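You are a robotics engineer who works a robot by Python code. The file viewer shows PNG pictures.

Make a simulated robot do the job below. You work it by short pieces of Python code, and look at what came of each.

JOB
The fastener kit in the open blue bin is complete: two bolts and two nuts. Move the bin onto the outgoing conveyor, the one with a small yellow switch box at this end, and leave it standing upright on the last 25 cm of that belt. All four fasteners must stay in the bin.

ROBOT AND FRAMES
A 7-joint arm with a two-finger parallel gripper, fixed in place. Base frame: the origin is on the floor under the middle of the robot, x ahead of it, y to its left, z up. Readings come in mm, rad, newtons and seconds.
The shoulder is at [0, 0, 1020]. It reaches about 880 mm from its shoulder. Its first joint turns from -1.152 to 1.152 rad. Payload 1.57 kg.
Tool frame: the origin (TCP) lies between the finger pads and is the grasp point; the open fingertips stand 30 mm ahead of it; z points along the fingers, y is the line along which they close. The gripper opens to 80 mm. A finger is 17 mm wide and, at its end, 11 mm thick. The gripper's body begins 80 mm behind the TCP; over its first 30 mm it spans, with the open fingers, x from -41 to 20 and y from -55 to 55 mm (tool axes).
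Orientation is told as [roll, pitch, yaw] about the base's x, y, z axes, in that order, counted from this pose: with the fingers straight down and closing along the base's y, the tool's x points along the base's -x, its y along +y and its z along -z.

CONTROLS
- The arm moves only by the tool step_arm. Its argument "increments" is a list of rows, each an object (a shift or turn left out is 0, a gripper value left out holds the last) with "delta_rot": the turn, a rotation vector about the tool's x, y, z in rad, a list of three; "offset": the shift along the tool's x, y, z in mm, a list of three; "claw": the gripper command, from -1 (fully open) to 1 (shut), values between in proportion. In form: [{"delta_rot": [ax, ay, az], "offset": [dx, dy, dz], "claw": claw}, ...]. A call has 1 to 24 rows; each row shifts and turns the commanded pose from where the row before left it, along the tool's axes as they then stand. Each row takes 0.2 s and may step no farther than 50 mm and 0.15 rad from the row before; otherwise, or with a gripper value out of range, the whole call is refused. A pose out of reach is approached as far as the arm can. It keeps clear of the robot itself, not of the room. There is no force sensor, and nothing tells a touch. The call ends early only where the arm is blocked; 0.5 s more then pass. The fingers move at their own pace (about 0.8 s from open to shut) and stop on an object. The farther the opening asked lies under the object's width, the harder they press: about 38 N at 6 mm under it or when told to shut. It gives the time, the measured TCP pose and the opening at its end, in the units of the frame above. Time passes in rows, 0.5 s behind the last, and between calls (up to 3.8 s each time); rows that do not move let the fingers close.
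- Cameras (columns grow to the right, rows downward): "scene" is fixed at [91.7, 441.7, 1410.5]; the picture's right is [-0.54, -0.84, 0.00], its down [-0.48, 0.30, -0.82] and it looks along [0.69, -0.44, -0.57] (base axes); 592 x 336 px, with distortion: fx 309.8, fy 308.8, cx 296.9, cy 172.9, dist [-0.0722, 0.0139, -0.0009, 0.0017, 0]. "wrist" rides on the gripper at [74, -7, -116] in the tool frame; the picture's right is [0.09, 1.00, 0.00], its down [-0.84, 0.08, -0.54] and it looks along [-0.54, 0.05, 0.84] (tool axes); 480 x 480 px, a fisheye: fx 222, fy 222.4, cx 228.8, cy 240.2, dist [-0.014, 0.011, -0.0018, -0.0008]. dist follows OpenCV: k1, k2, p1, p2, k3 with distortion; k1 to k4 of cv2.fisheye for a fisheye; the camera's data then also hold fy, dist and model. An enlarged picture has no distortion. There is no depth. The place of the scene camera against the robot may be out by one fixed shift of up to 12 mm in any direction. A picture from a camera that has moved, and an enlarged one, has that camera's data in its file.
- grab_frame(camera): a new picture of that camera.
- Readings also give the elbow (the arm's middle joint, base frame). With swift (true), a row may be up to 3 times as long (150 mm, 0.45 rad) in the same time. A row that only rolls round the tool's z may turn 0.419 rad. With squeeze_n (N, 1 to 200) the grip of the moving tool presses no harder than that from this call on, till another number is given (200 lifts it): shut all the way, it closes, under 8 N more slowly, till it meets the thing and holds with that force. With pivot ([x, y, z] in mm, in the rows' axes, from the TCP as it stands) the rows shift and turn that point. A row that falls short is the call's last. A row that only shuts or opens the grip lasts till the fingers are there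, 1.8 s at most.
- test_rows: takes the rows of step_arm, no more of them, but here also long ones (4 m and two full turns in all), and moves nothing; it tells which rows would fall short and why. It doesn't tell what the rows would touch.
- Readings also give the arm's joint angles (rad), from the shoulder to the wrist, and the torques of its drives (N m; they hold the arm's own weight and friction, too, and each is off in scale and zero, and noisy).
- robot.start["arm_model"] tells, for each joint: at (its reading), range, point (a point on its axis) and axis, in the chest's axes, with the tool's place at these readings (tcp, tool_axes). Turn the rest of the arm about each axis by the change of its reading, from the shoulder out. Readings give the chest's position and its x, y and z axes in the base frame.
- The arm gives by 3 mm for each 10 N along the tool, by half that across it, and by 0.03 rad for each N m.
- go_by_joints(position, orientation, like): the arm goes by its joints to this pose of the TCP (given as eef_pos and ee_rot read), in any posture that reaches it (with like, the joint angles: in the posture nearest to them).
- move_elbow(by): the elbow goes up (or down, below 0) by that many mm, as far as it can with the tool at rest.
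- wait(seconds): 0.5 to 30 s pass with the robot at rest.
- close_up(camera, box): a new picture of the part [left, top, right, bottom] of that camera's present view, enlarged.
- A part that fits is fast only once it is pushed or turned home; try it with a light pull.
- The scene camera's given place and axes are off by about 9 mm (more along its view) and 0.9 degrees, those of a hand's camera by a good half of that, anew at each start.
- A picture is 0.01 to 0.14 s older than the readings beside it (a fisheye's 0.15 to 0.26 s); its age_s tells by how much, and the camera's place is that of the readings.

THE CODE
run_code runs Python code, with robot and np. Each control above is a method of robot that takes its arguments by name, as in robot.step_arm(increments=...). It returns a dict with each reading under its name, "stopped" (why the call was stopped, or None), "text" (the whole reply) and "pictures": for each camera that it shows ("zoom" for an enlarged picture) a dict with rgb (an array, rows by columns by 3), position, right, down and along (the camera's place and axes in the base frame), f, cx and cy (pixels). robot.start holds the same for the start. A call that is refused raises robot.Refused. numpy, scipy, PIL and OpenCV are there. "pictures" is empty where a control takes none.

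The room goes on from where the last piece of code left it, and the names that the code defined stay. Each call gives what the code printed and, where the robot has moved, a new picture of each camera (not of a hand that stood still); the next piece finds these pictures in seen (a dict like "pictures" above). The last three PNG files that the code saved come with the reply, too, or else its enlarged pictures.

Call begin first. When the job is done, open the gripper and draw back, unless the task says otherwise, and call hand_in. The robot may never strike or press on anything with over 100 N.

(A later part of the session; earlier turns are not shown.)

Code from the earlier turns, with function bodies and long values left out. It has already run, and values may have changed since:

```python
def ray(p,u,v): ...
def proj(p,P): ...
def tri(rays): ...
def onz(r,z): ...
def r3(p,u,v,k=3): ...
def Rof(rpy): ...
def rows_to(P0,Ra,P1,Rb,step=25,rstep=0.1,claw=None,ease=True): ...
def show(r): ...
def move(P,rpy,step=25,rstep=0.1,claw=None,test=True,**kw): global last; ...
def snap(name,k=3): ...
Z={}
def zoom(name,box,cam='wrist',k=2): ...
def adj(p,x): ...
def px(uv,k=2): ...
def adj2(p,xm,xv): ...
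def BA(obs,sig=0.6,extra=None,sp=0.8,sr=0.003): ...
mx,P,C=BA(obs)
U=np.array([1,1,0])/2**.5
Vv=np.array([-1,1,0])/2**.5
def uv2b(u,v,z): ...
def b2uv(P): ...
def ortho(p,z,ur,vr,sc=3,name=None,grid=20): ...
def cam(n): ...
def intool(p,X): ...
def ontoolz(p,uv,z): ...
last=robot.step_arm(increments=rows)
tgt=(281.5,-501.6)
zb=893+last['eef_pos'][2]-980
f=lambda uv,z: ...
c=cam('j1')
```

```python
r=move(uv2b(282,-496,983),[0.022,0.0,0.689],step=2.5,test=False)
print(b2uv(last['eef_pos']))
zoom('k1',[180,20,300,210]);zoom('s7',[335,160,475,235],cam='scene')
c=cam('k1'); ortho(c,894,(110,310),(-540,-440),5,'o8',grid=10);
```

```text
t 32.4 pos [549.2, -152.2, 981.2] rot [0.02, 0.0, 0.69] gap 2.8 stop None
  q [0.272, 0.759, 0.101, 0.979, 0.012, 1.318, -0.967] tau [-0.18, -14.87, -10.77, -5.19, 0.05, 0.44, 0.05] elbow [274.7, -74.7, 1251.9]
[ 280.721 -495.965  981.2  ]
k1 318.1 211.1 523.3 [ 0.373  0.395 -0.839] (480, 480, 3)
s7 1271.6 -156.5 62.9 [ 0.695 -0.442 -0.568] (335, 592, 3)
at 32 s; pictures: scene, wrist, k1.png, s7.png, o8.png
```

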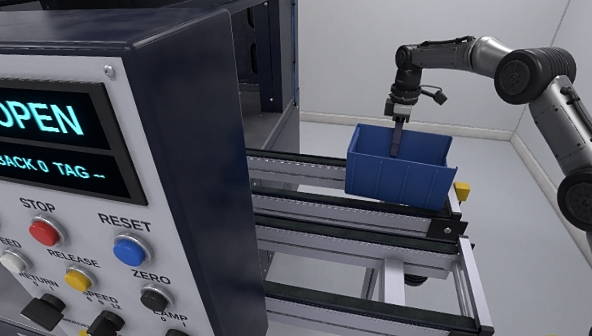

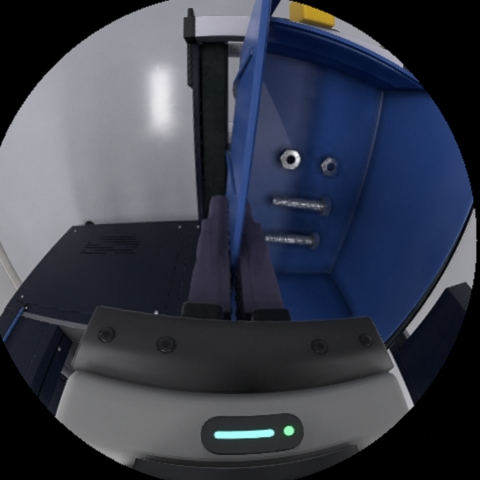

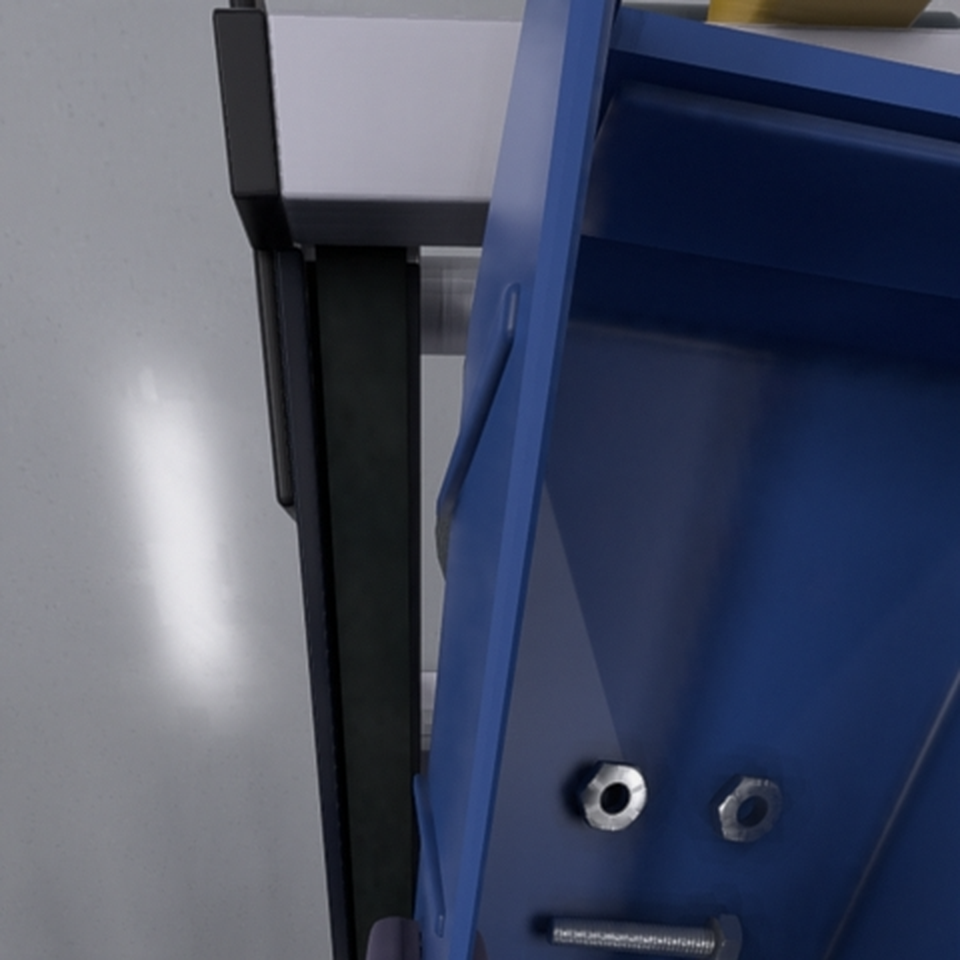

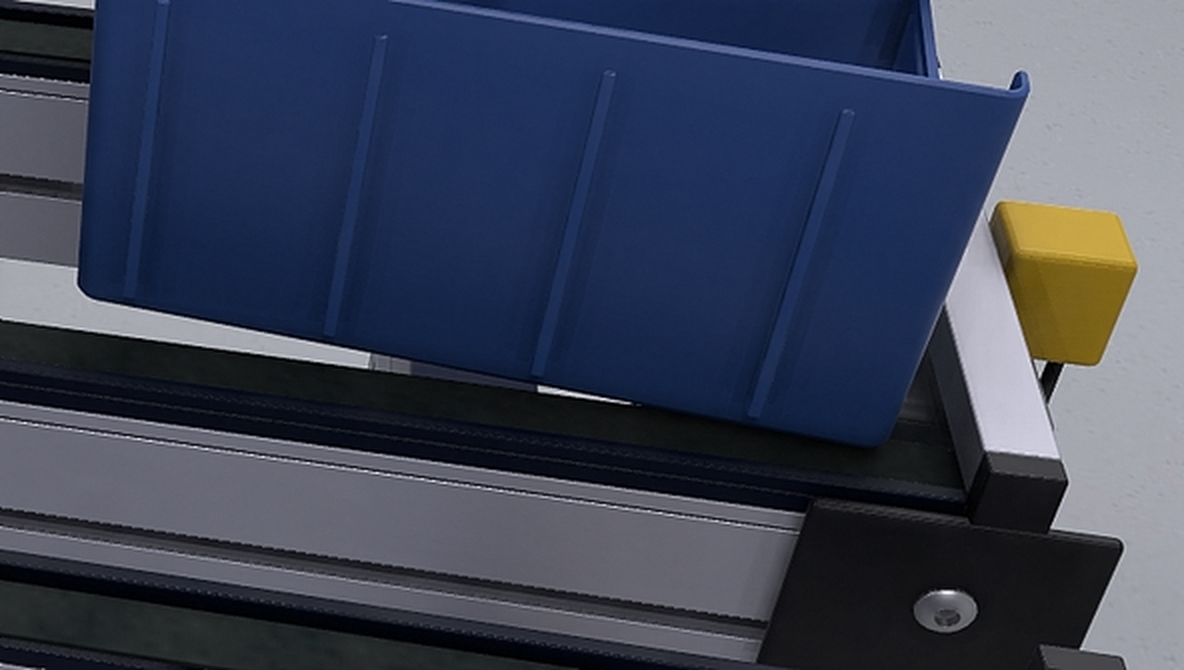

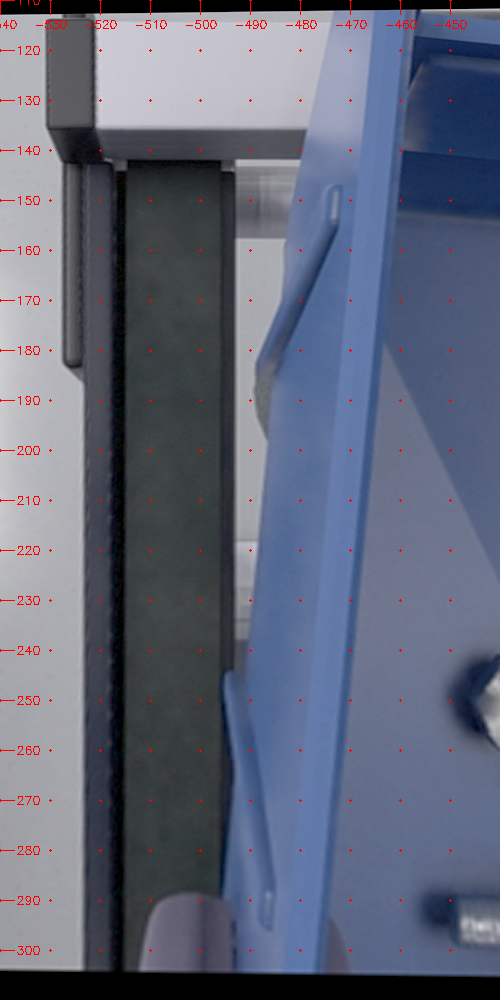

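```python
def nudge(du,dv,dz,n=2,**kw):
    global last
    d=Rof(last['ee_rot']).T@(du*U+dv*Vv+np.array([0,0,dz]))/n
    last=robot.step_arm(increments=[{'offset':[float(x) for x in d]}]*n,**kw); show(last); print('  uv',b2uv(last['eef_pos']))
nudge(0,-0.5,-2); zoom('s8',[335,160,475,235],cam='scene')
nudge(0,0,-1.5); zoom('s9',[335,160,475,235],cam='scene')
```

```text
t 33.4 pos [550.5, -150.5, 980.6] rot [0.02, 0.0, 0.69] gap 2.8 stop None
  q [0.272, 0.761, 0.103, 0.981, 0.012, 1.312, -0.967] tau [-0.08, -14.86, -10.4, -5.18, 0.05, 0.27, 0.03] elbow [274.6, -78.3, 1252.7]
  uv [ 282.843 -495.682  980.6  ]
s8 1271.6 -156.5 62.9 [ 0.695 -0.442 -0.568] (335, 592, 3)
t 34.2 pos [550.6, -151.5, 978.9] rot [0.02, 0.0, 0.69] gap 2.8 stop None
  q [0.274, 0.761, 0.105, 0.983, 0.012, 1.311, -0.967] tau [0.12, -14.36, -10.77, -5.6, 0.18, 0.49, -0.06] elbow [274.6, -78.3, 1252.7]
  uv [ 282.206 -496.46   978.9  ]
s9 1271.6 -156.5 62.9 [ 0.695 -0.442 -0.568] (335, 592, 3)
at 34 s; pictures: scene, wrist, s8.png, s9.png
```

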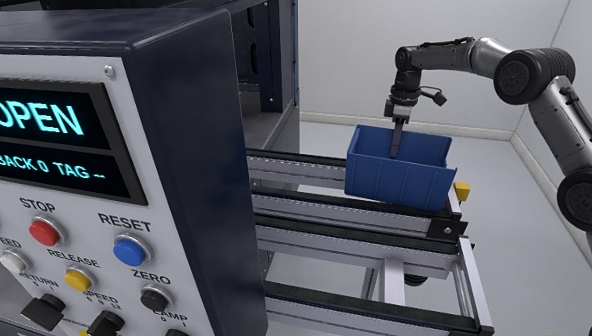

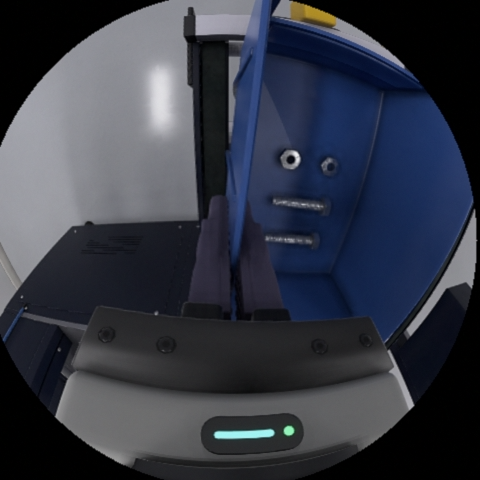

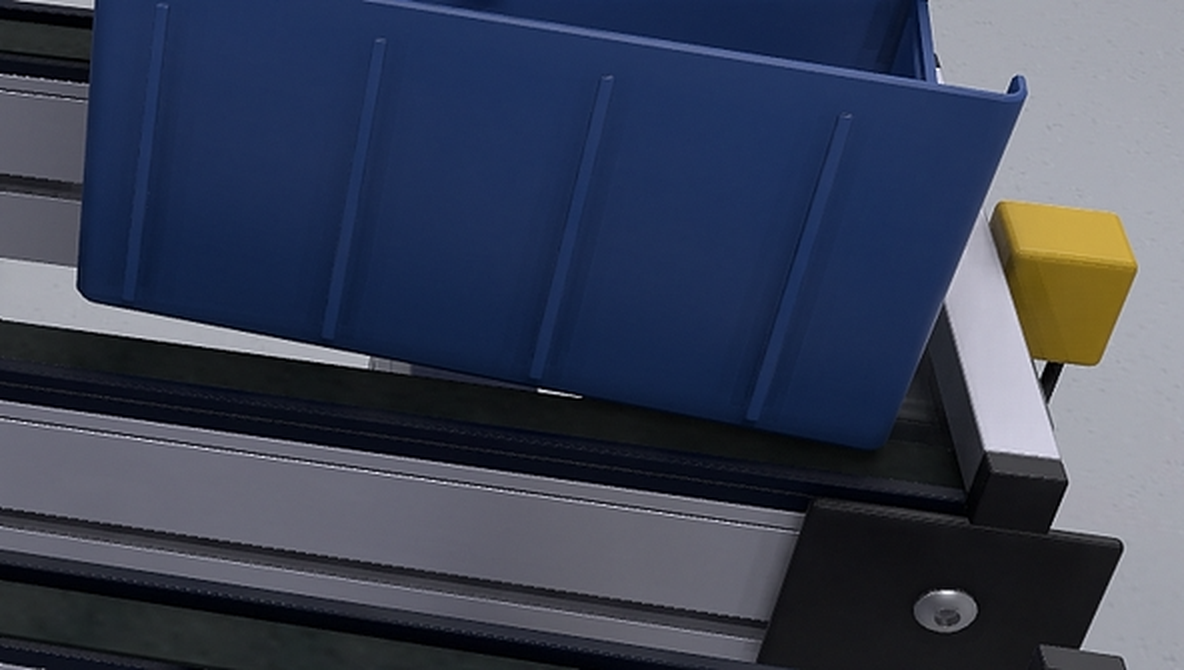

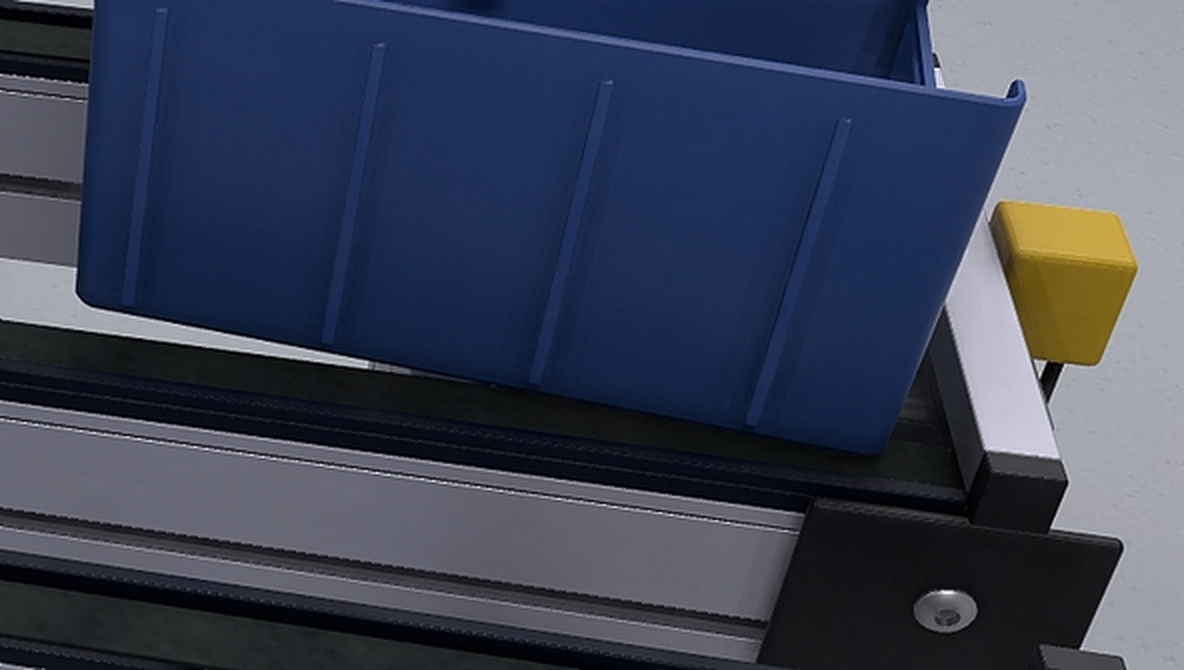

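```python
nudge(0,0,-1.5); zoom('s10',[335,160,475,235],cam='scene')
nudge(0,0,-1.5); zoom('s11',[335,160,475,235],cam='scene')
```

```text
t 34.9 pos [551.0, -151.7, 978.5] rot [0.025, 0.0, 0.691] gap 2.8 stop None
  q [0.274, 0.764, 0.103, 0.977, 0.014, 1.314, -0.969] tau [0.08, -14.4, -9.81, -4.72, 0.04, -0.04, 0.03] elbow [276.4, -79.6, 1249.0]
  uv [ 282.348 -496.884  978.5  ]
s10 1271.6 -156.5 62.9 [ 0.695 -0.442 -0.568] (335, 592, 3)
t 35.4 pos [550.7, -151.5, 978.5] rot [0.025, 0.0, 0.691] gap 2.8 stop None
  q [0.274, 0.763, 0.105, 0.979, 0.014, 1.312, -0.969] tau [-0.08, -12.05, -8.28, -4.05, 0.1, 0.4, -0.02] elbow [276.4, -79.6, 1249.0]
  uv [ 282.277 -496.53   978.5  ]
s11 1271.6 -156.5 62.9 [ 0.695 -0.442 -0.568] (335, 592, 3)
at 35 s; pictures: scene, wrist, s10.png, s11.png
```

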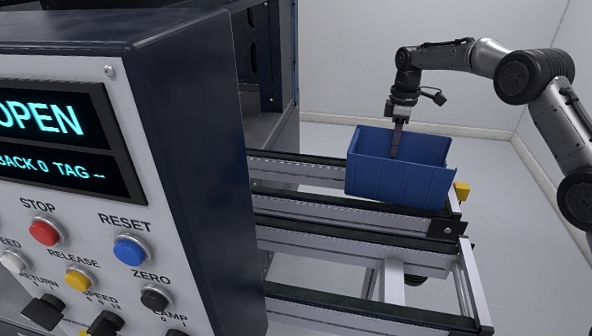

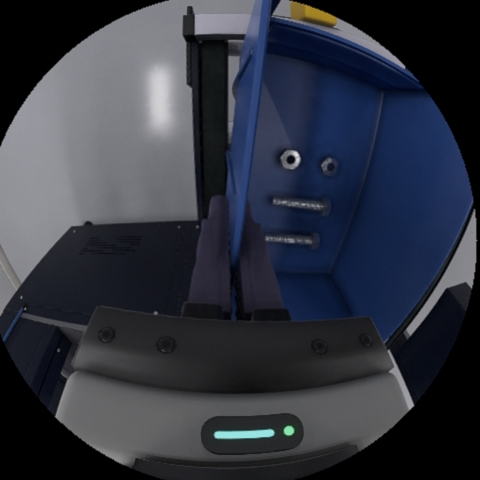

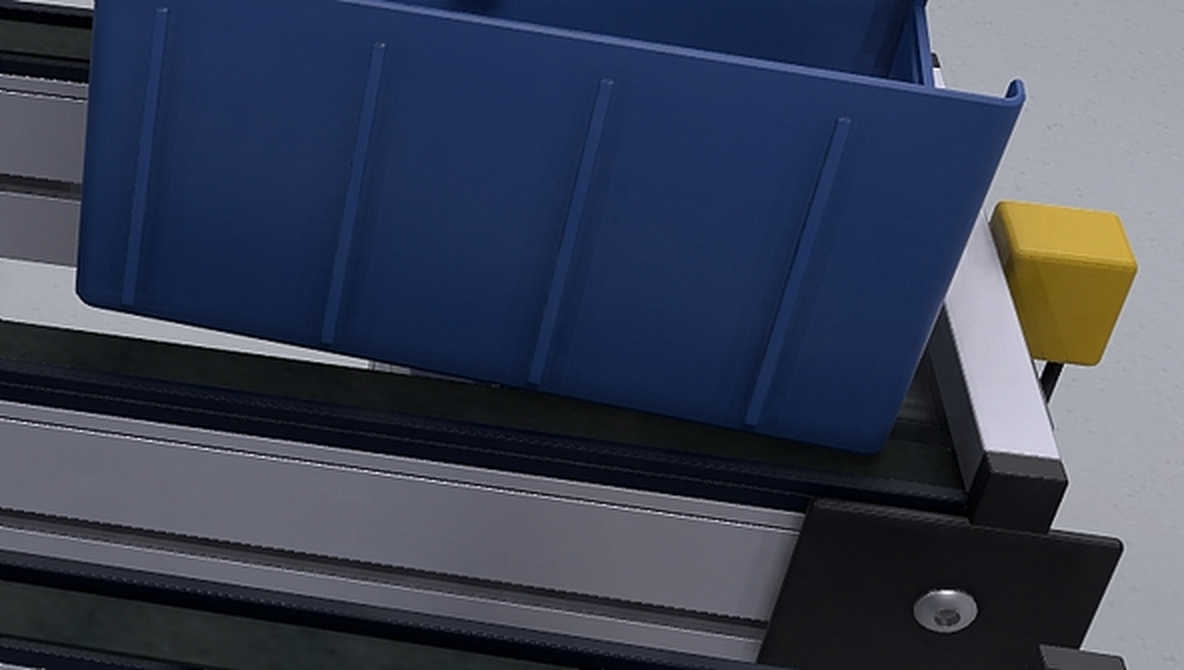

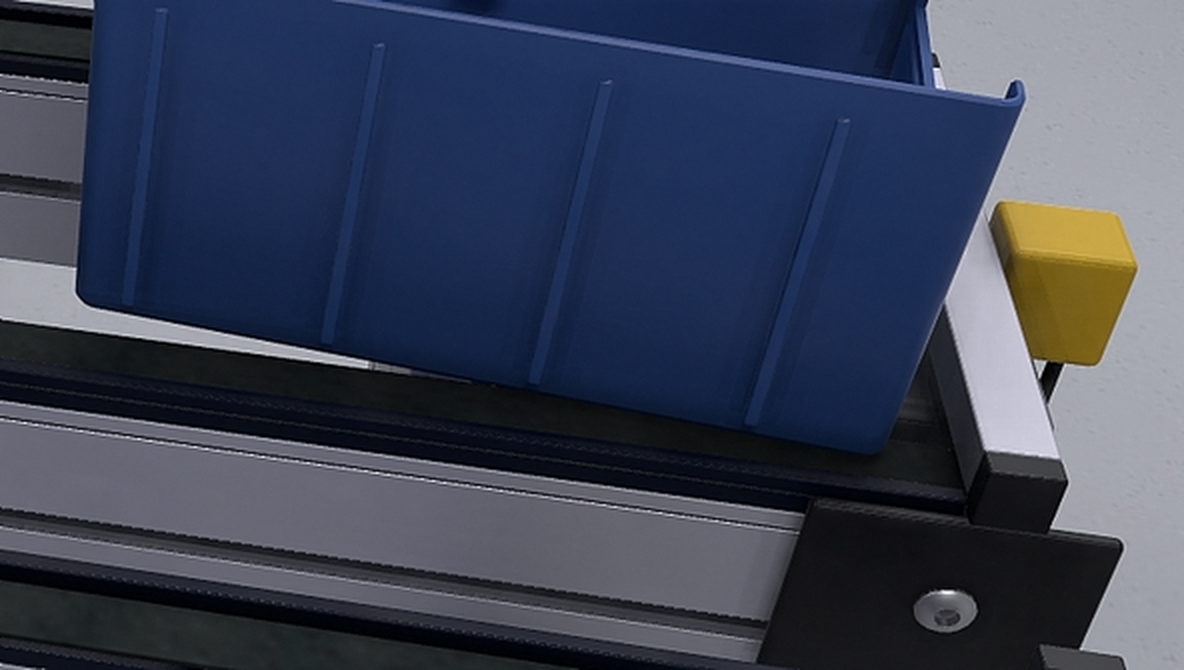

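```python
last=robot.step_arm(increments=[{'claw':c} for c in (0.92,0.85,0.78,0.7,0.6)]); show(last)
last=robot.wait(seconds=1.5); show(last)
zoom('l1',[180,20,300,210]);zoom('s12',[335,160,475,235],cam='scene')
```

```text
t 37.2 pos [549.4, -150.8, 976.1] rot [0.025, 0.0, 0.691] gap 15.6 stop None
  q [0.274, 0.761, 0.108, 0.986, 0.014, 1.306, -0.969] tau [0.03, -12.63, -8.81, -4.45, -0.12, 0.02, 0.01] elbow [276.4, -79.6, 1249.0]
t 38.7 pos [549.4, -150.8, 976.1] rot [0.025, 0.0, 0.691] gap 15.6 stop None
  q [0.274, 0.761, 0.108, 0.986, 0.014, 1.306, -0.969] tau [0.19, -12.48, -8.82, -4.53, -0.16, 0.02, -0.01] elbow [276.4, -79.6, 1249.0]
l1 318.1 211.1 523.3 [ 0.37   0.399 -0.839] (480, 480, 3)
s12 1271.6 -156.5 62.9 [ 0.695 -0.442 -0.568] (335, 592, 3)
at 39 s; pictures: scene, wrist, l1.png, s12.png
```

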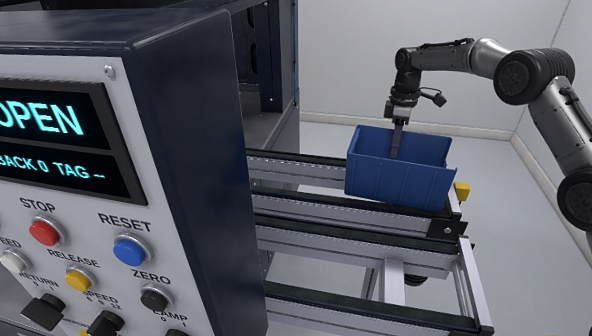

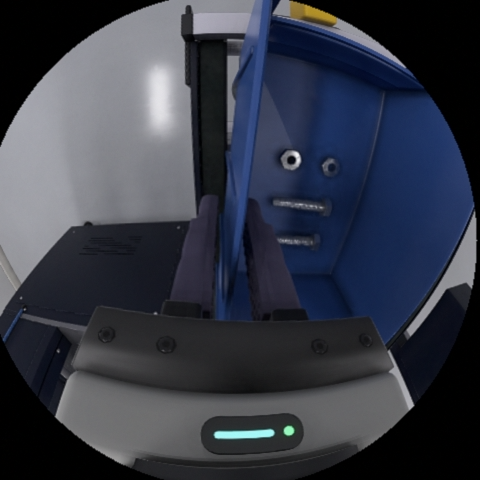

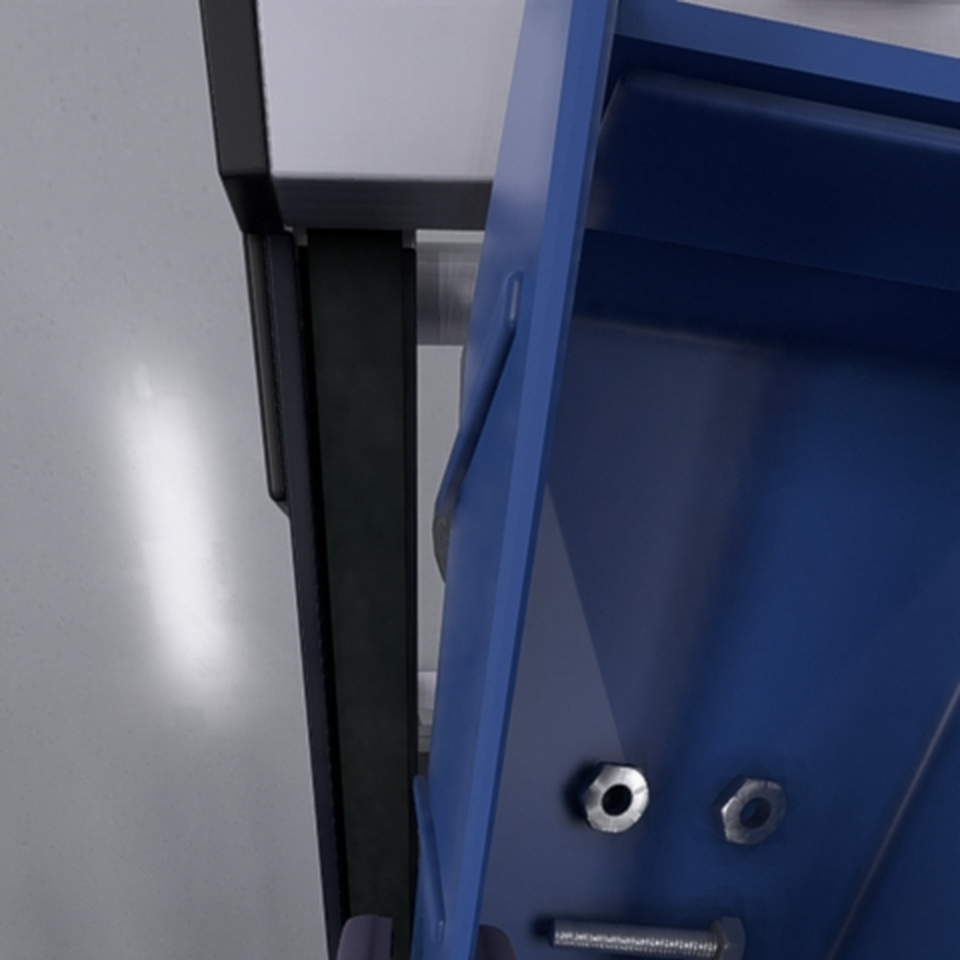

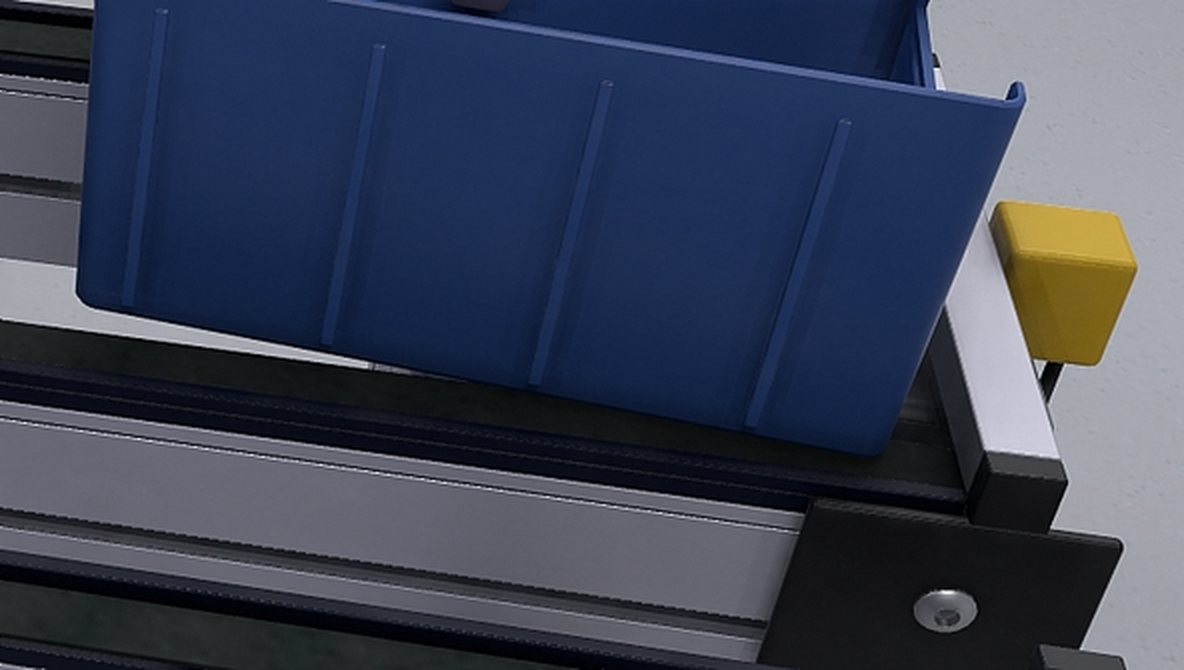

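```python
last=robot.step_arm(increments=[{'claw':0.3},{'claw':0.0}]); show(last)
p=b2uv(last['eef_pos'])
r=move(uv2b(p[0],p[1],1100),[0.02,0,0.691],step=18)
r=move(uv2b(235,-440,1170),[0,0,0.75],step=25,claw=-1)
zoom('m1',[130,80,350,300]);zoom('s13',[330,110,480,240],cam='scene')
c=cam('m1'); ortho(c,1017,(100,420),(-560,-290),3,'o9')
```

```text
t 39.7 pos [549.4, -150.8, 976.1] rot [0.025, 0.0, 0.691] gap 39.9 stop None
  q [0.274, 0.761, 0.108, 0.986, 0.014, 1.306, -0.969] tau [0.14, -12.54, -8.86, -4.53, -0.11, 0.04, 0.01] elbow [276.4, -79.6, 1249.0]
test: every row is in reach
t 42.2 pos [549.0, -150.8, 1099.1] rot [0.014, 0.004, 0.69] gap 39.9 stop None
  q [0.271, 0.85, -0.077, 0.667, 0.007, 1.714, -0.96] tau [0.05, -12.36, -8.52, -4.5, -0.15, 0.06, 0.01] elbow [278.4, -77.4, 1252.4]
test: every row is in reach
t 44.3 pos [478.2, -143.0, 1170.2] rot [0.002, -0.003, 0.749] gap 79.8 stop None
  q [0.295, 0.567, -0.052, 0.916, 0.003, 1.71, -1.044] tau [0.17, -10.09, -7.6, -4.76, -0.17, 0.09, 0.0] elbow [209.0, -61.8, 1324.6]
m1 349.3 209.3 364.3 [ 0.364  0.408 -0.837] (480, 480, 3)
s13 774.3 19.9 161.4 [ 0.695 -0.442 -0.568] (335, 592, 3)
at 44 s; pictures: scene, wrist, m1.png, s13.png, o9.png
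```

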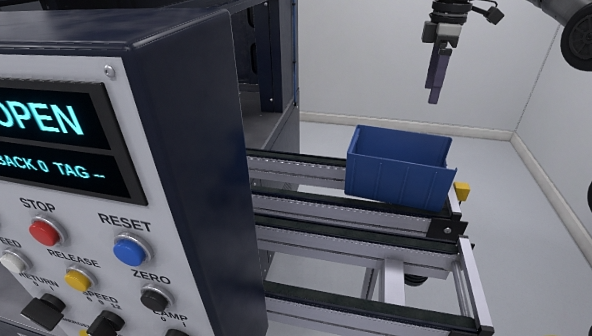

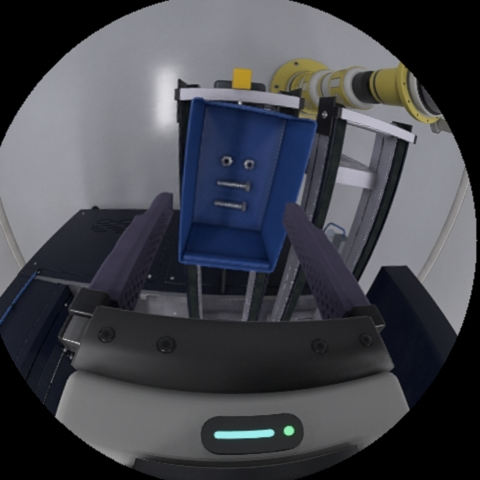

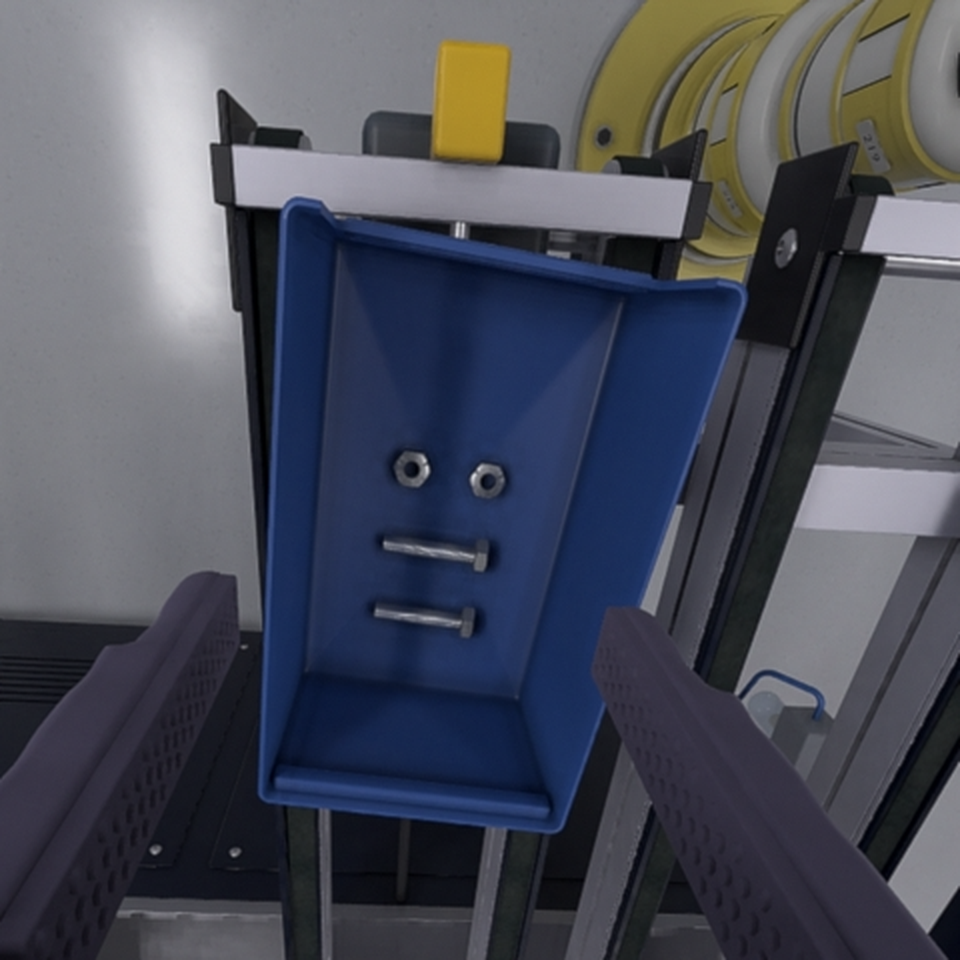

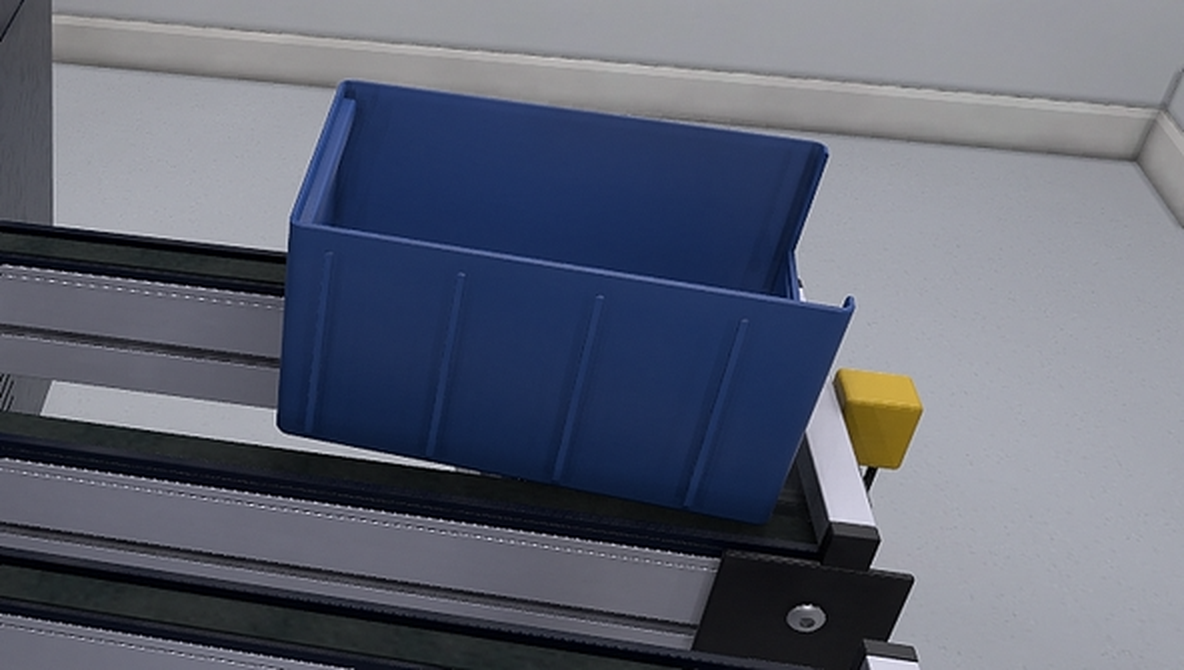

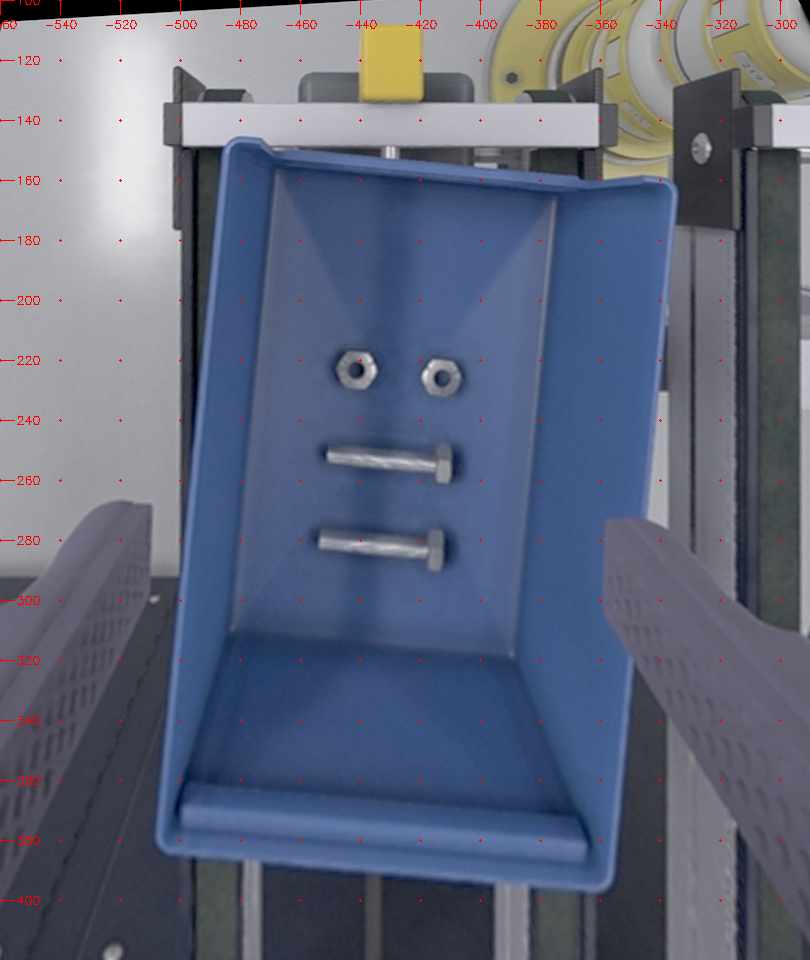

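```python
c=cam('m1'); f=lambda uv,z:b2uv(onz(ray(c,*px(uv)),z)).round(1)
print('bar back edge',f((236,205),912),f((682,237),912))
print('inner floor corners',[f(uv,896.5) for uv in [(337,243),(623,300),(305,671),(517,697)]])
print('rim corners',[f(uv,1017) for uv in [(283,200),(746,285),(259,799),(560,834)]])
last=robot.wait(seconds=5); show(last)
zoom('m2',[215,85,265,135]);zoom('s14',[335,160,475,235],cam='scene')
print('scene change since release',np.abs(Z['s14']['rgb'].astype(float)-Z['s12']['rgb']).mean())
```

```text
bar back edge [ 143.  -520.7  912. ] [ 142.9 -327.1  912. ]
inner floor corners [array([ 153.5, -479.2,  896.5]), array([ 167.9, -343.8,  896.5]), array([ 376.4, -500.7,  896.5]), array([ 388.1, -364.7,  896.5])]
rim corners [array([ 146.4, -484.6, 1017. ]), array([ 159.8, -335.8, 1017. ]), array([ 382.5, -507.8, 1017. ]), array([ 397.4, -356.4, 1017. ])]
t 49.3 pos [478.4, -143.3, 1170.1] rot [0.002, -0.003, 0.749] gap 79.8 stop None
  q [0.295, 0.569, -0.054, 0.915, 0.003, 1.71, -1.044] tau [-0.01, -10.49, -7.44, -4.37, -0.12, 0.01, 0.0] elbow [205.0, -65.4, 1322.2]
m2 1412.0 152.1 1205.2 [ 0.364  0.408 -0.837] (480, 480, 3)
s14 1271.6 -156.5 62.9 [ 0.695 -0.442 -0.568] (335, 592, 3)
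scene change since release 1.0890664918649993
at 49 s; pictures: scene, wrist, m2.png, s14.png
```

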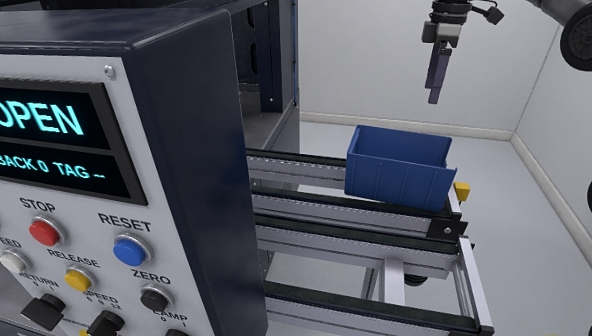

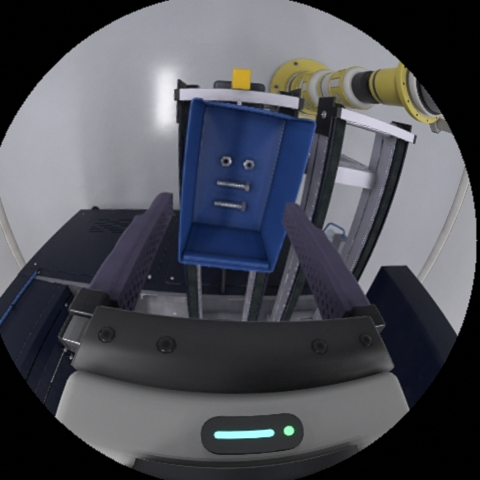

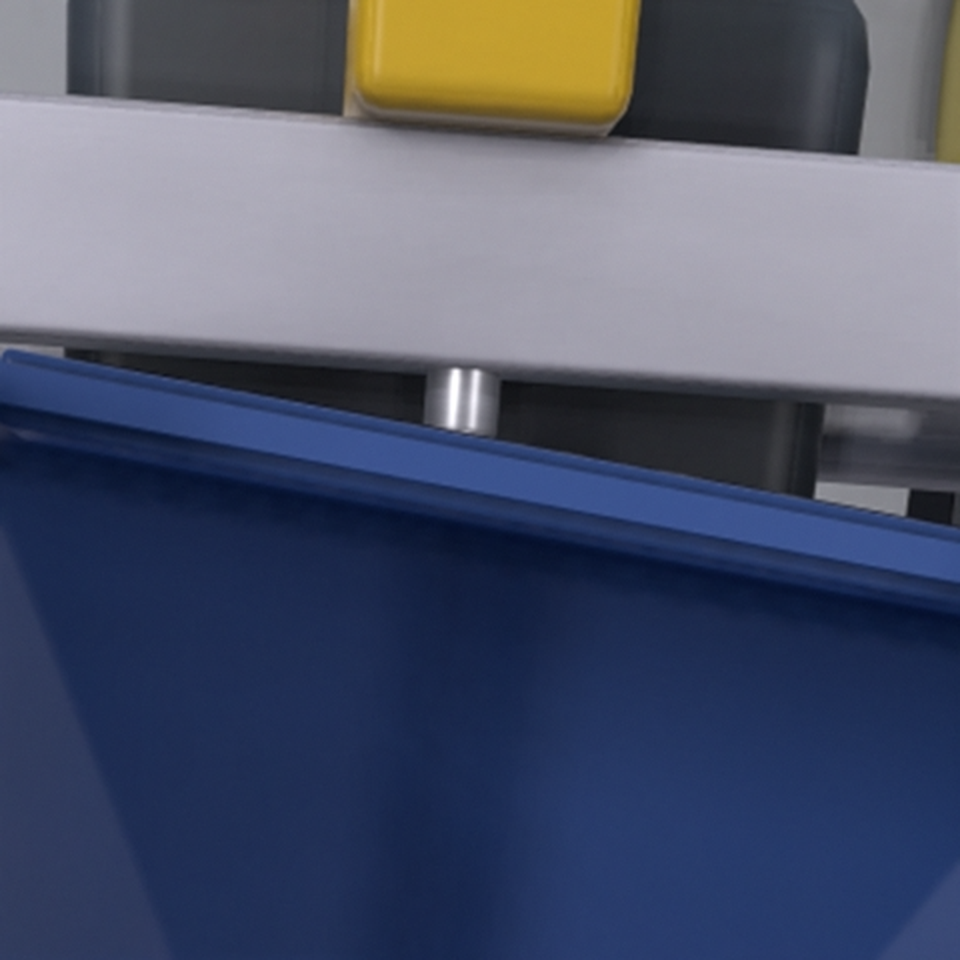

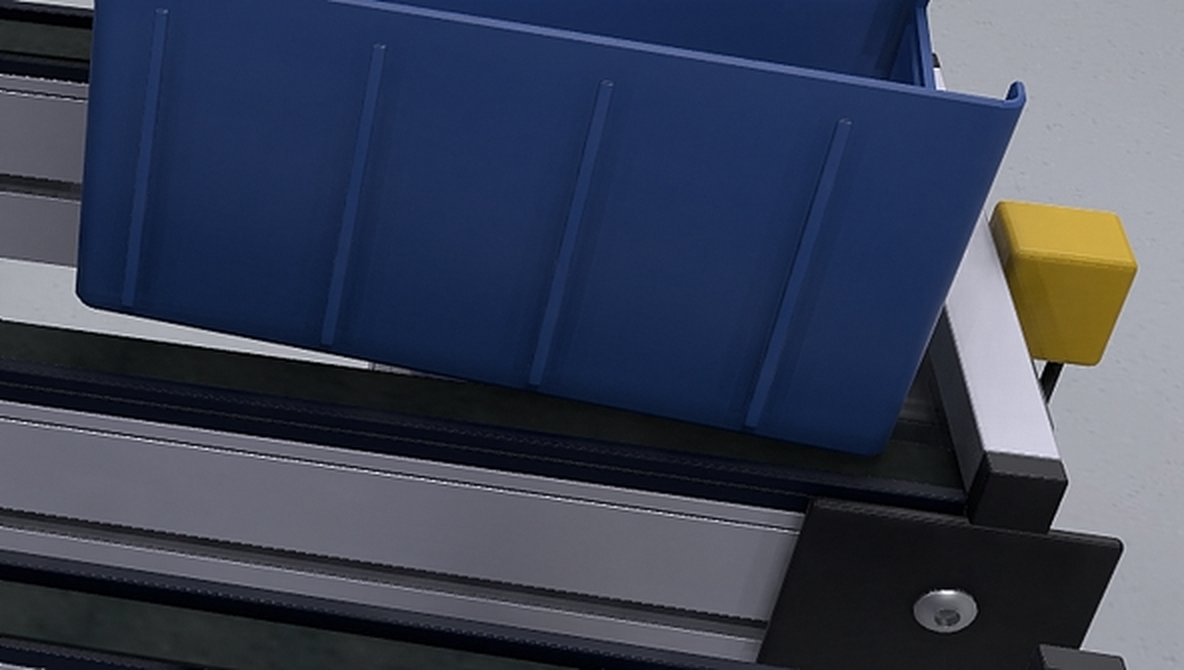

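```python
r=move([420,-90,1220],[0,0,0.75],claw=-1)
```

```text
test: every row is in reach
t 50.9 pos [417.0, -91.8, 1221.1] rot [0.002, -0.003, 0.749] gap 79.8 stop None
  q [0.218, 0.354, -0.052, 1.087, 0.003, 1.751, -0.967] tau [0.2, -8.2, -6.7, -4.55, -0.07, 0.08, -0.01] elbow [143.9, -33.9, 1362.6]
at 51 s; pictures: scene, wrist
```

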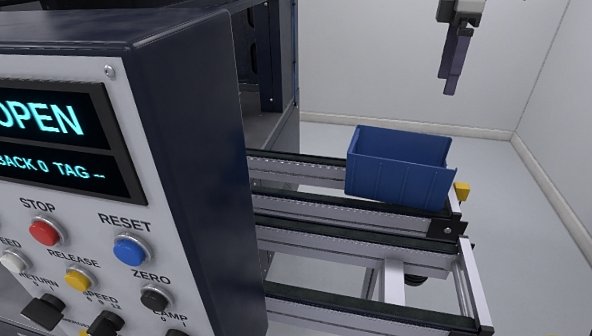

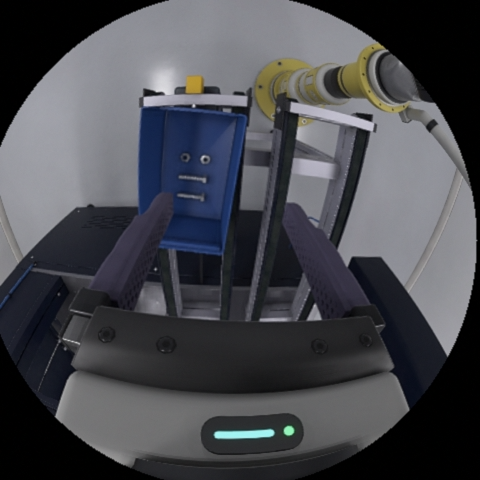

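Request:
hand_in()

```text
Handed in.
```

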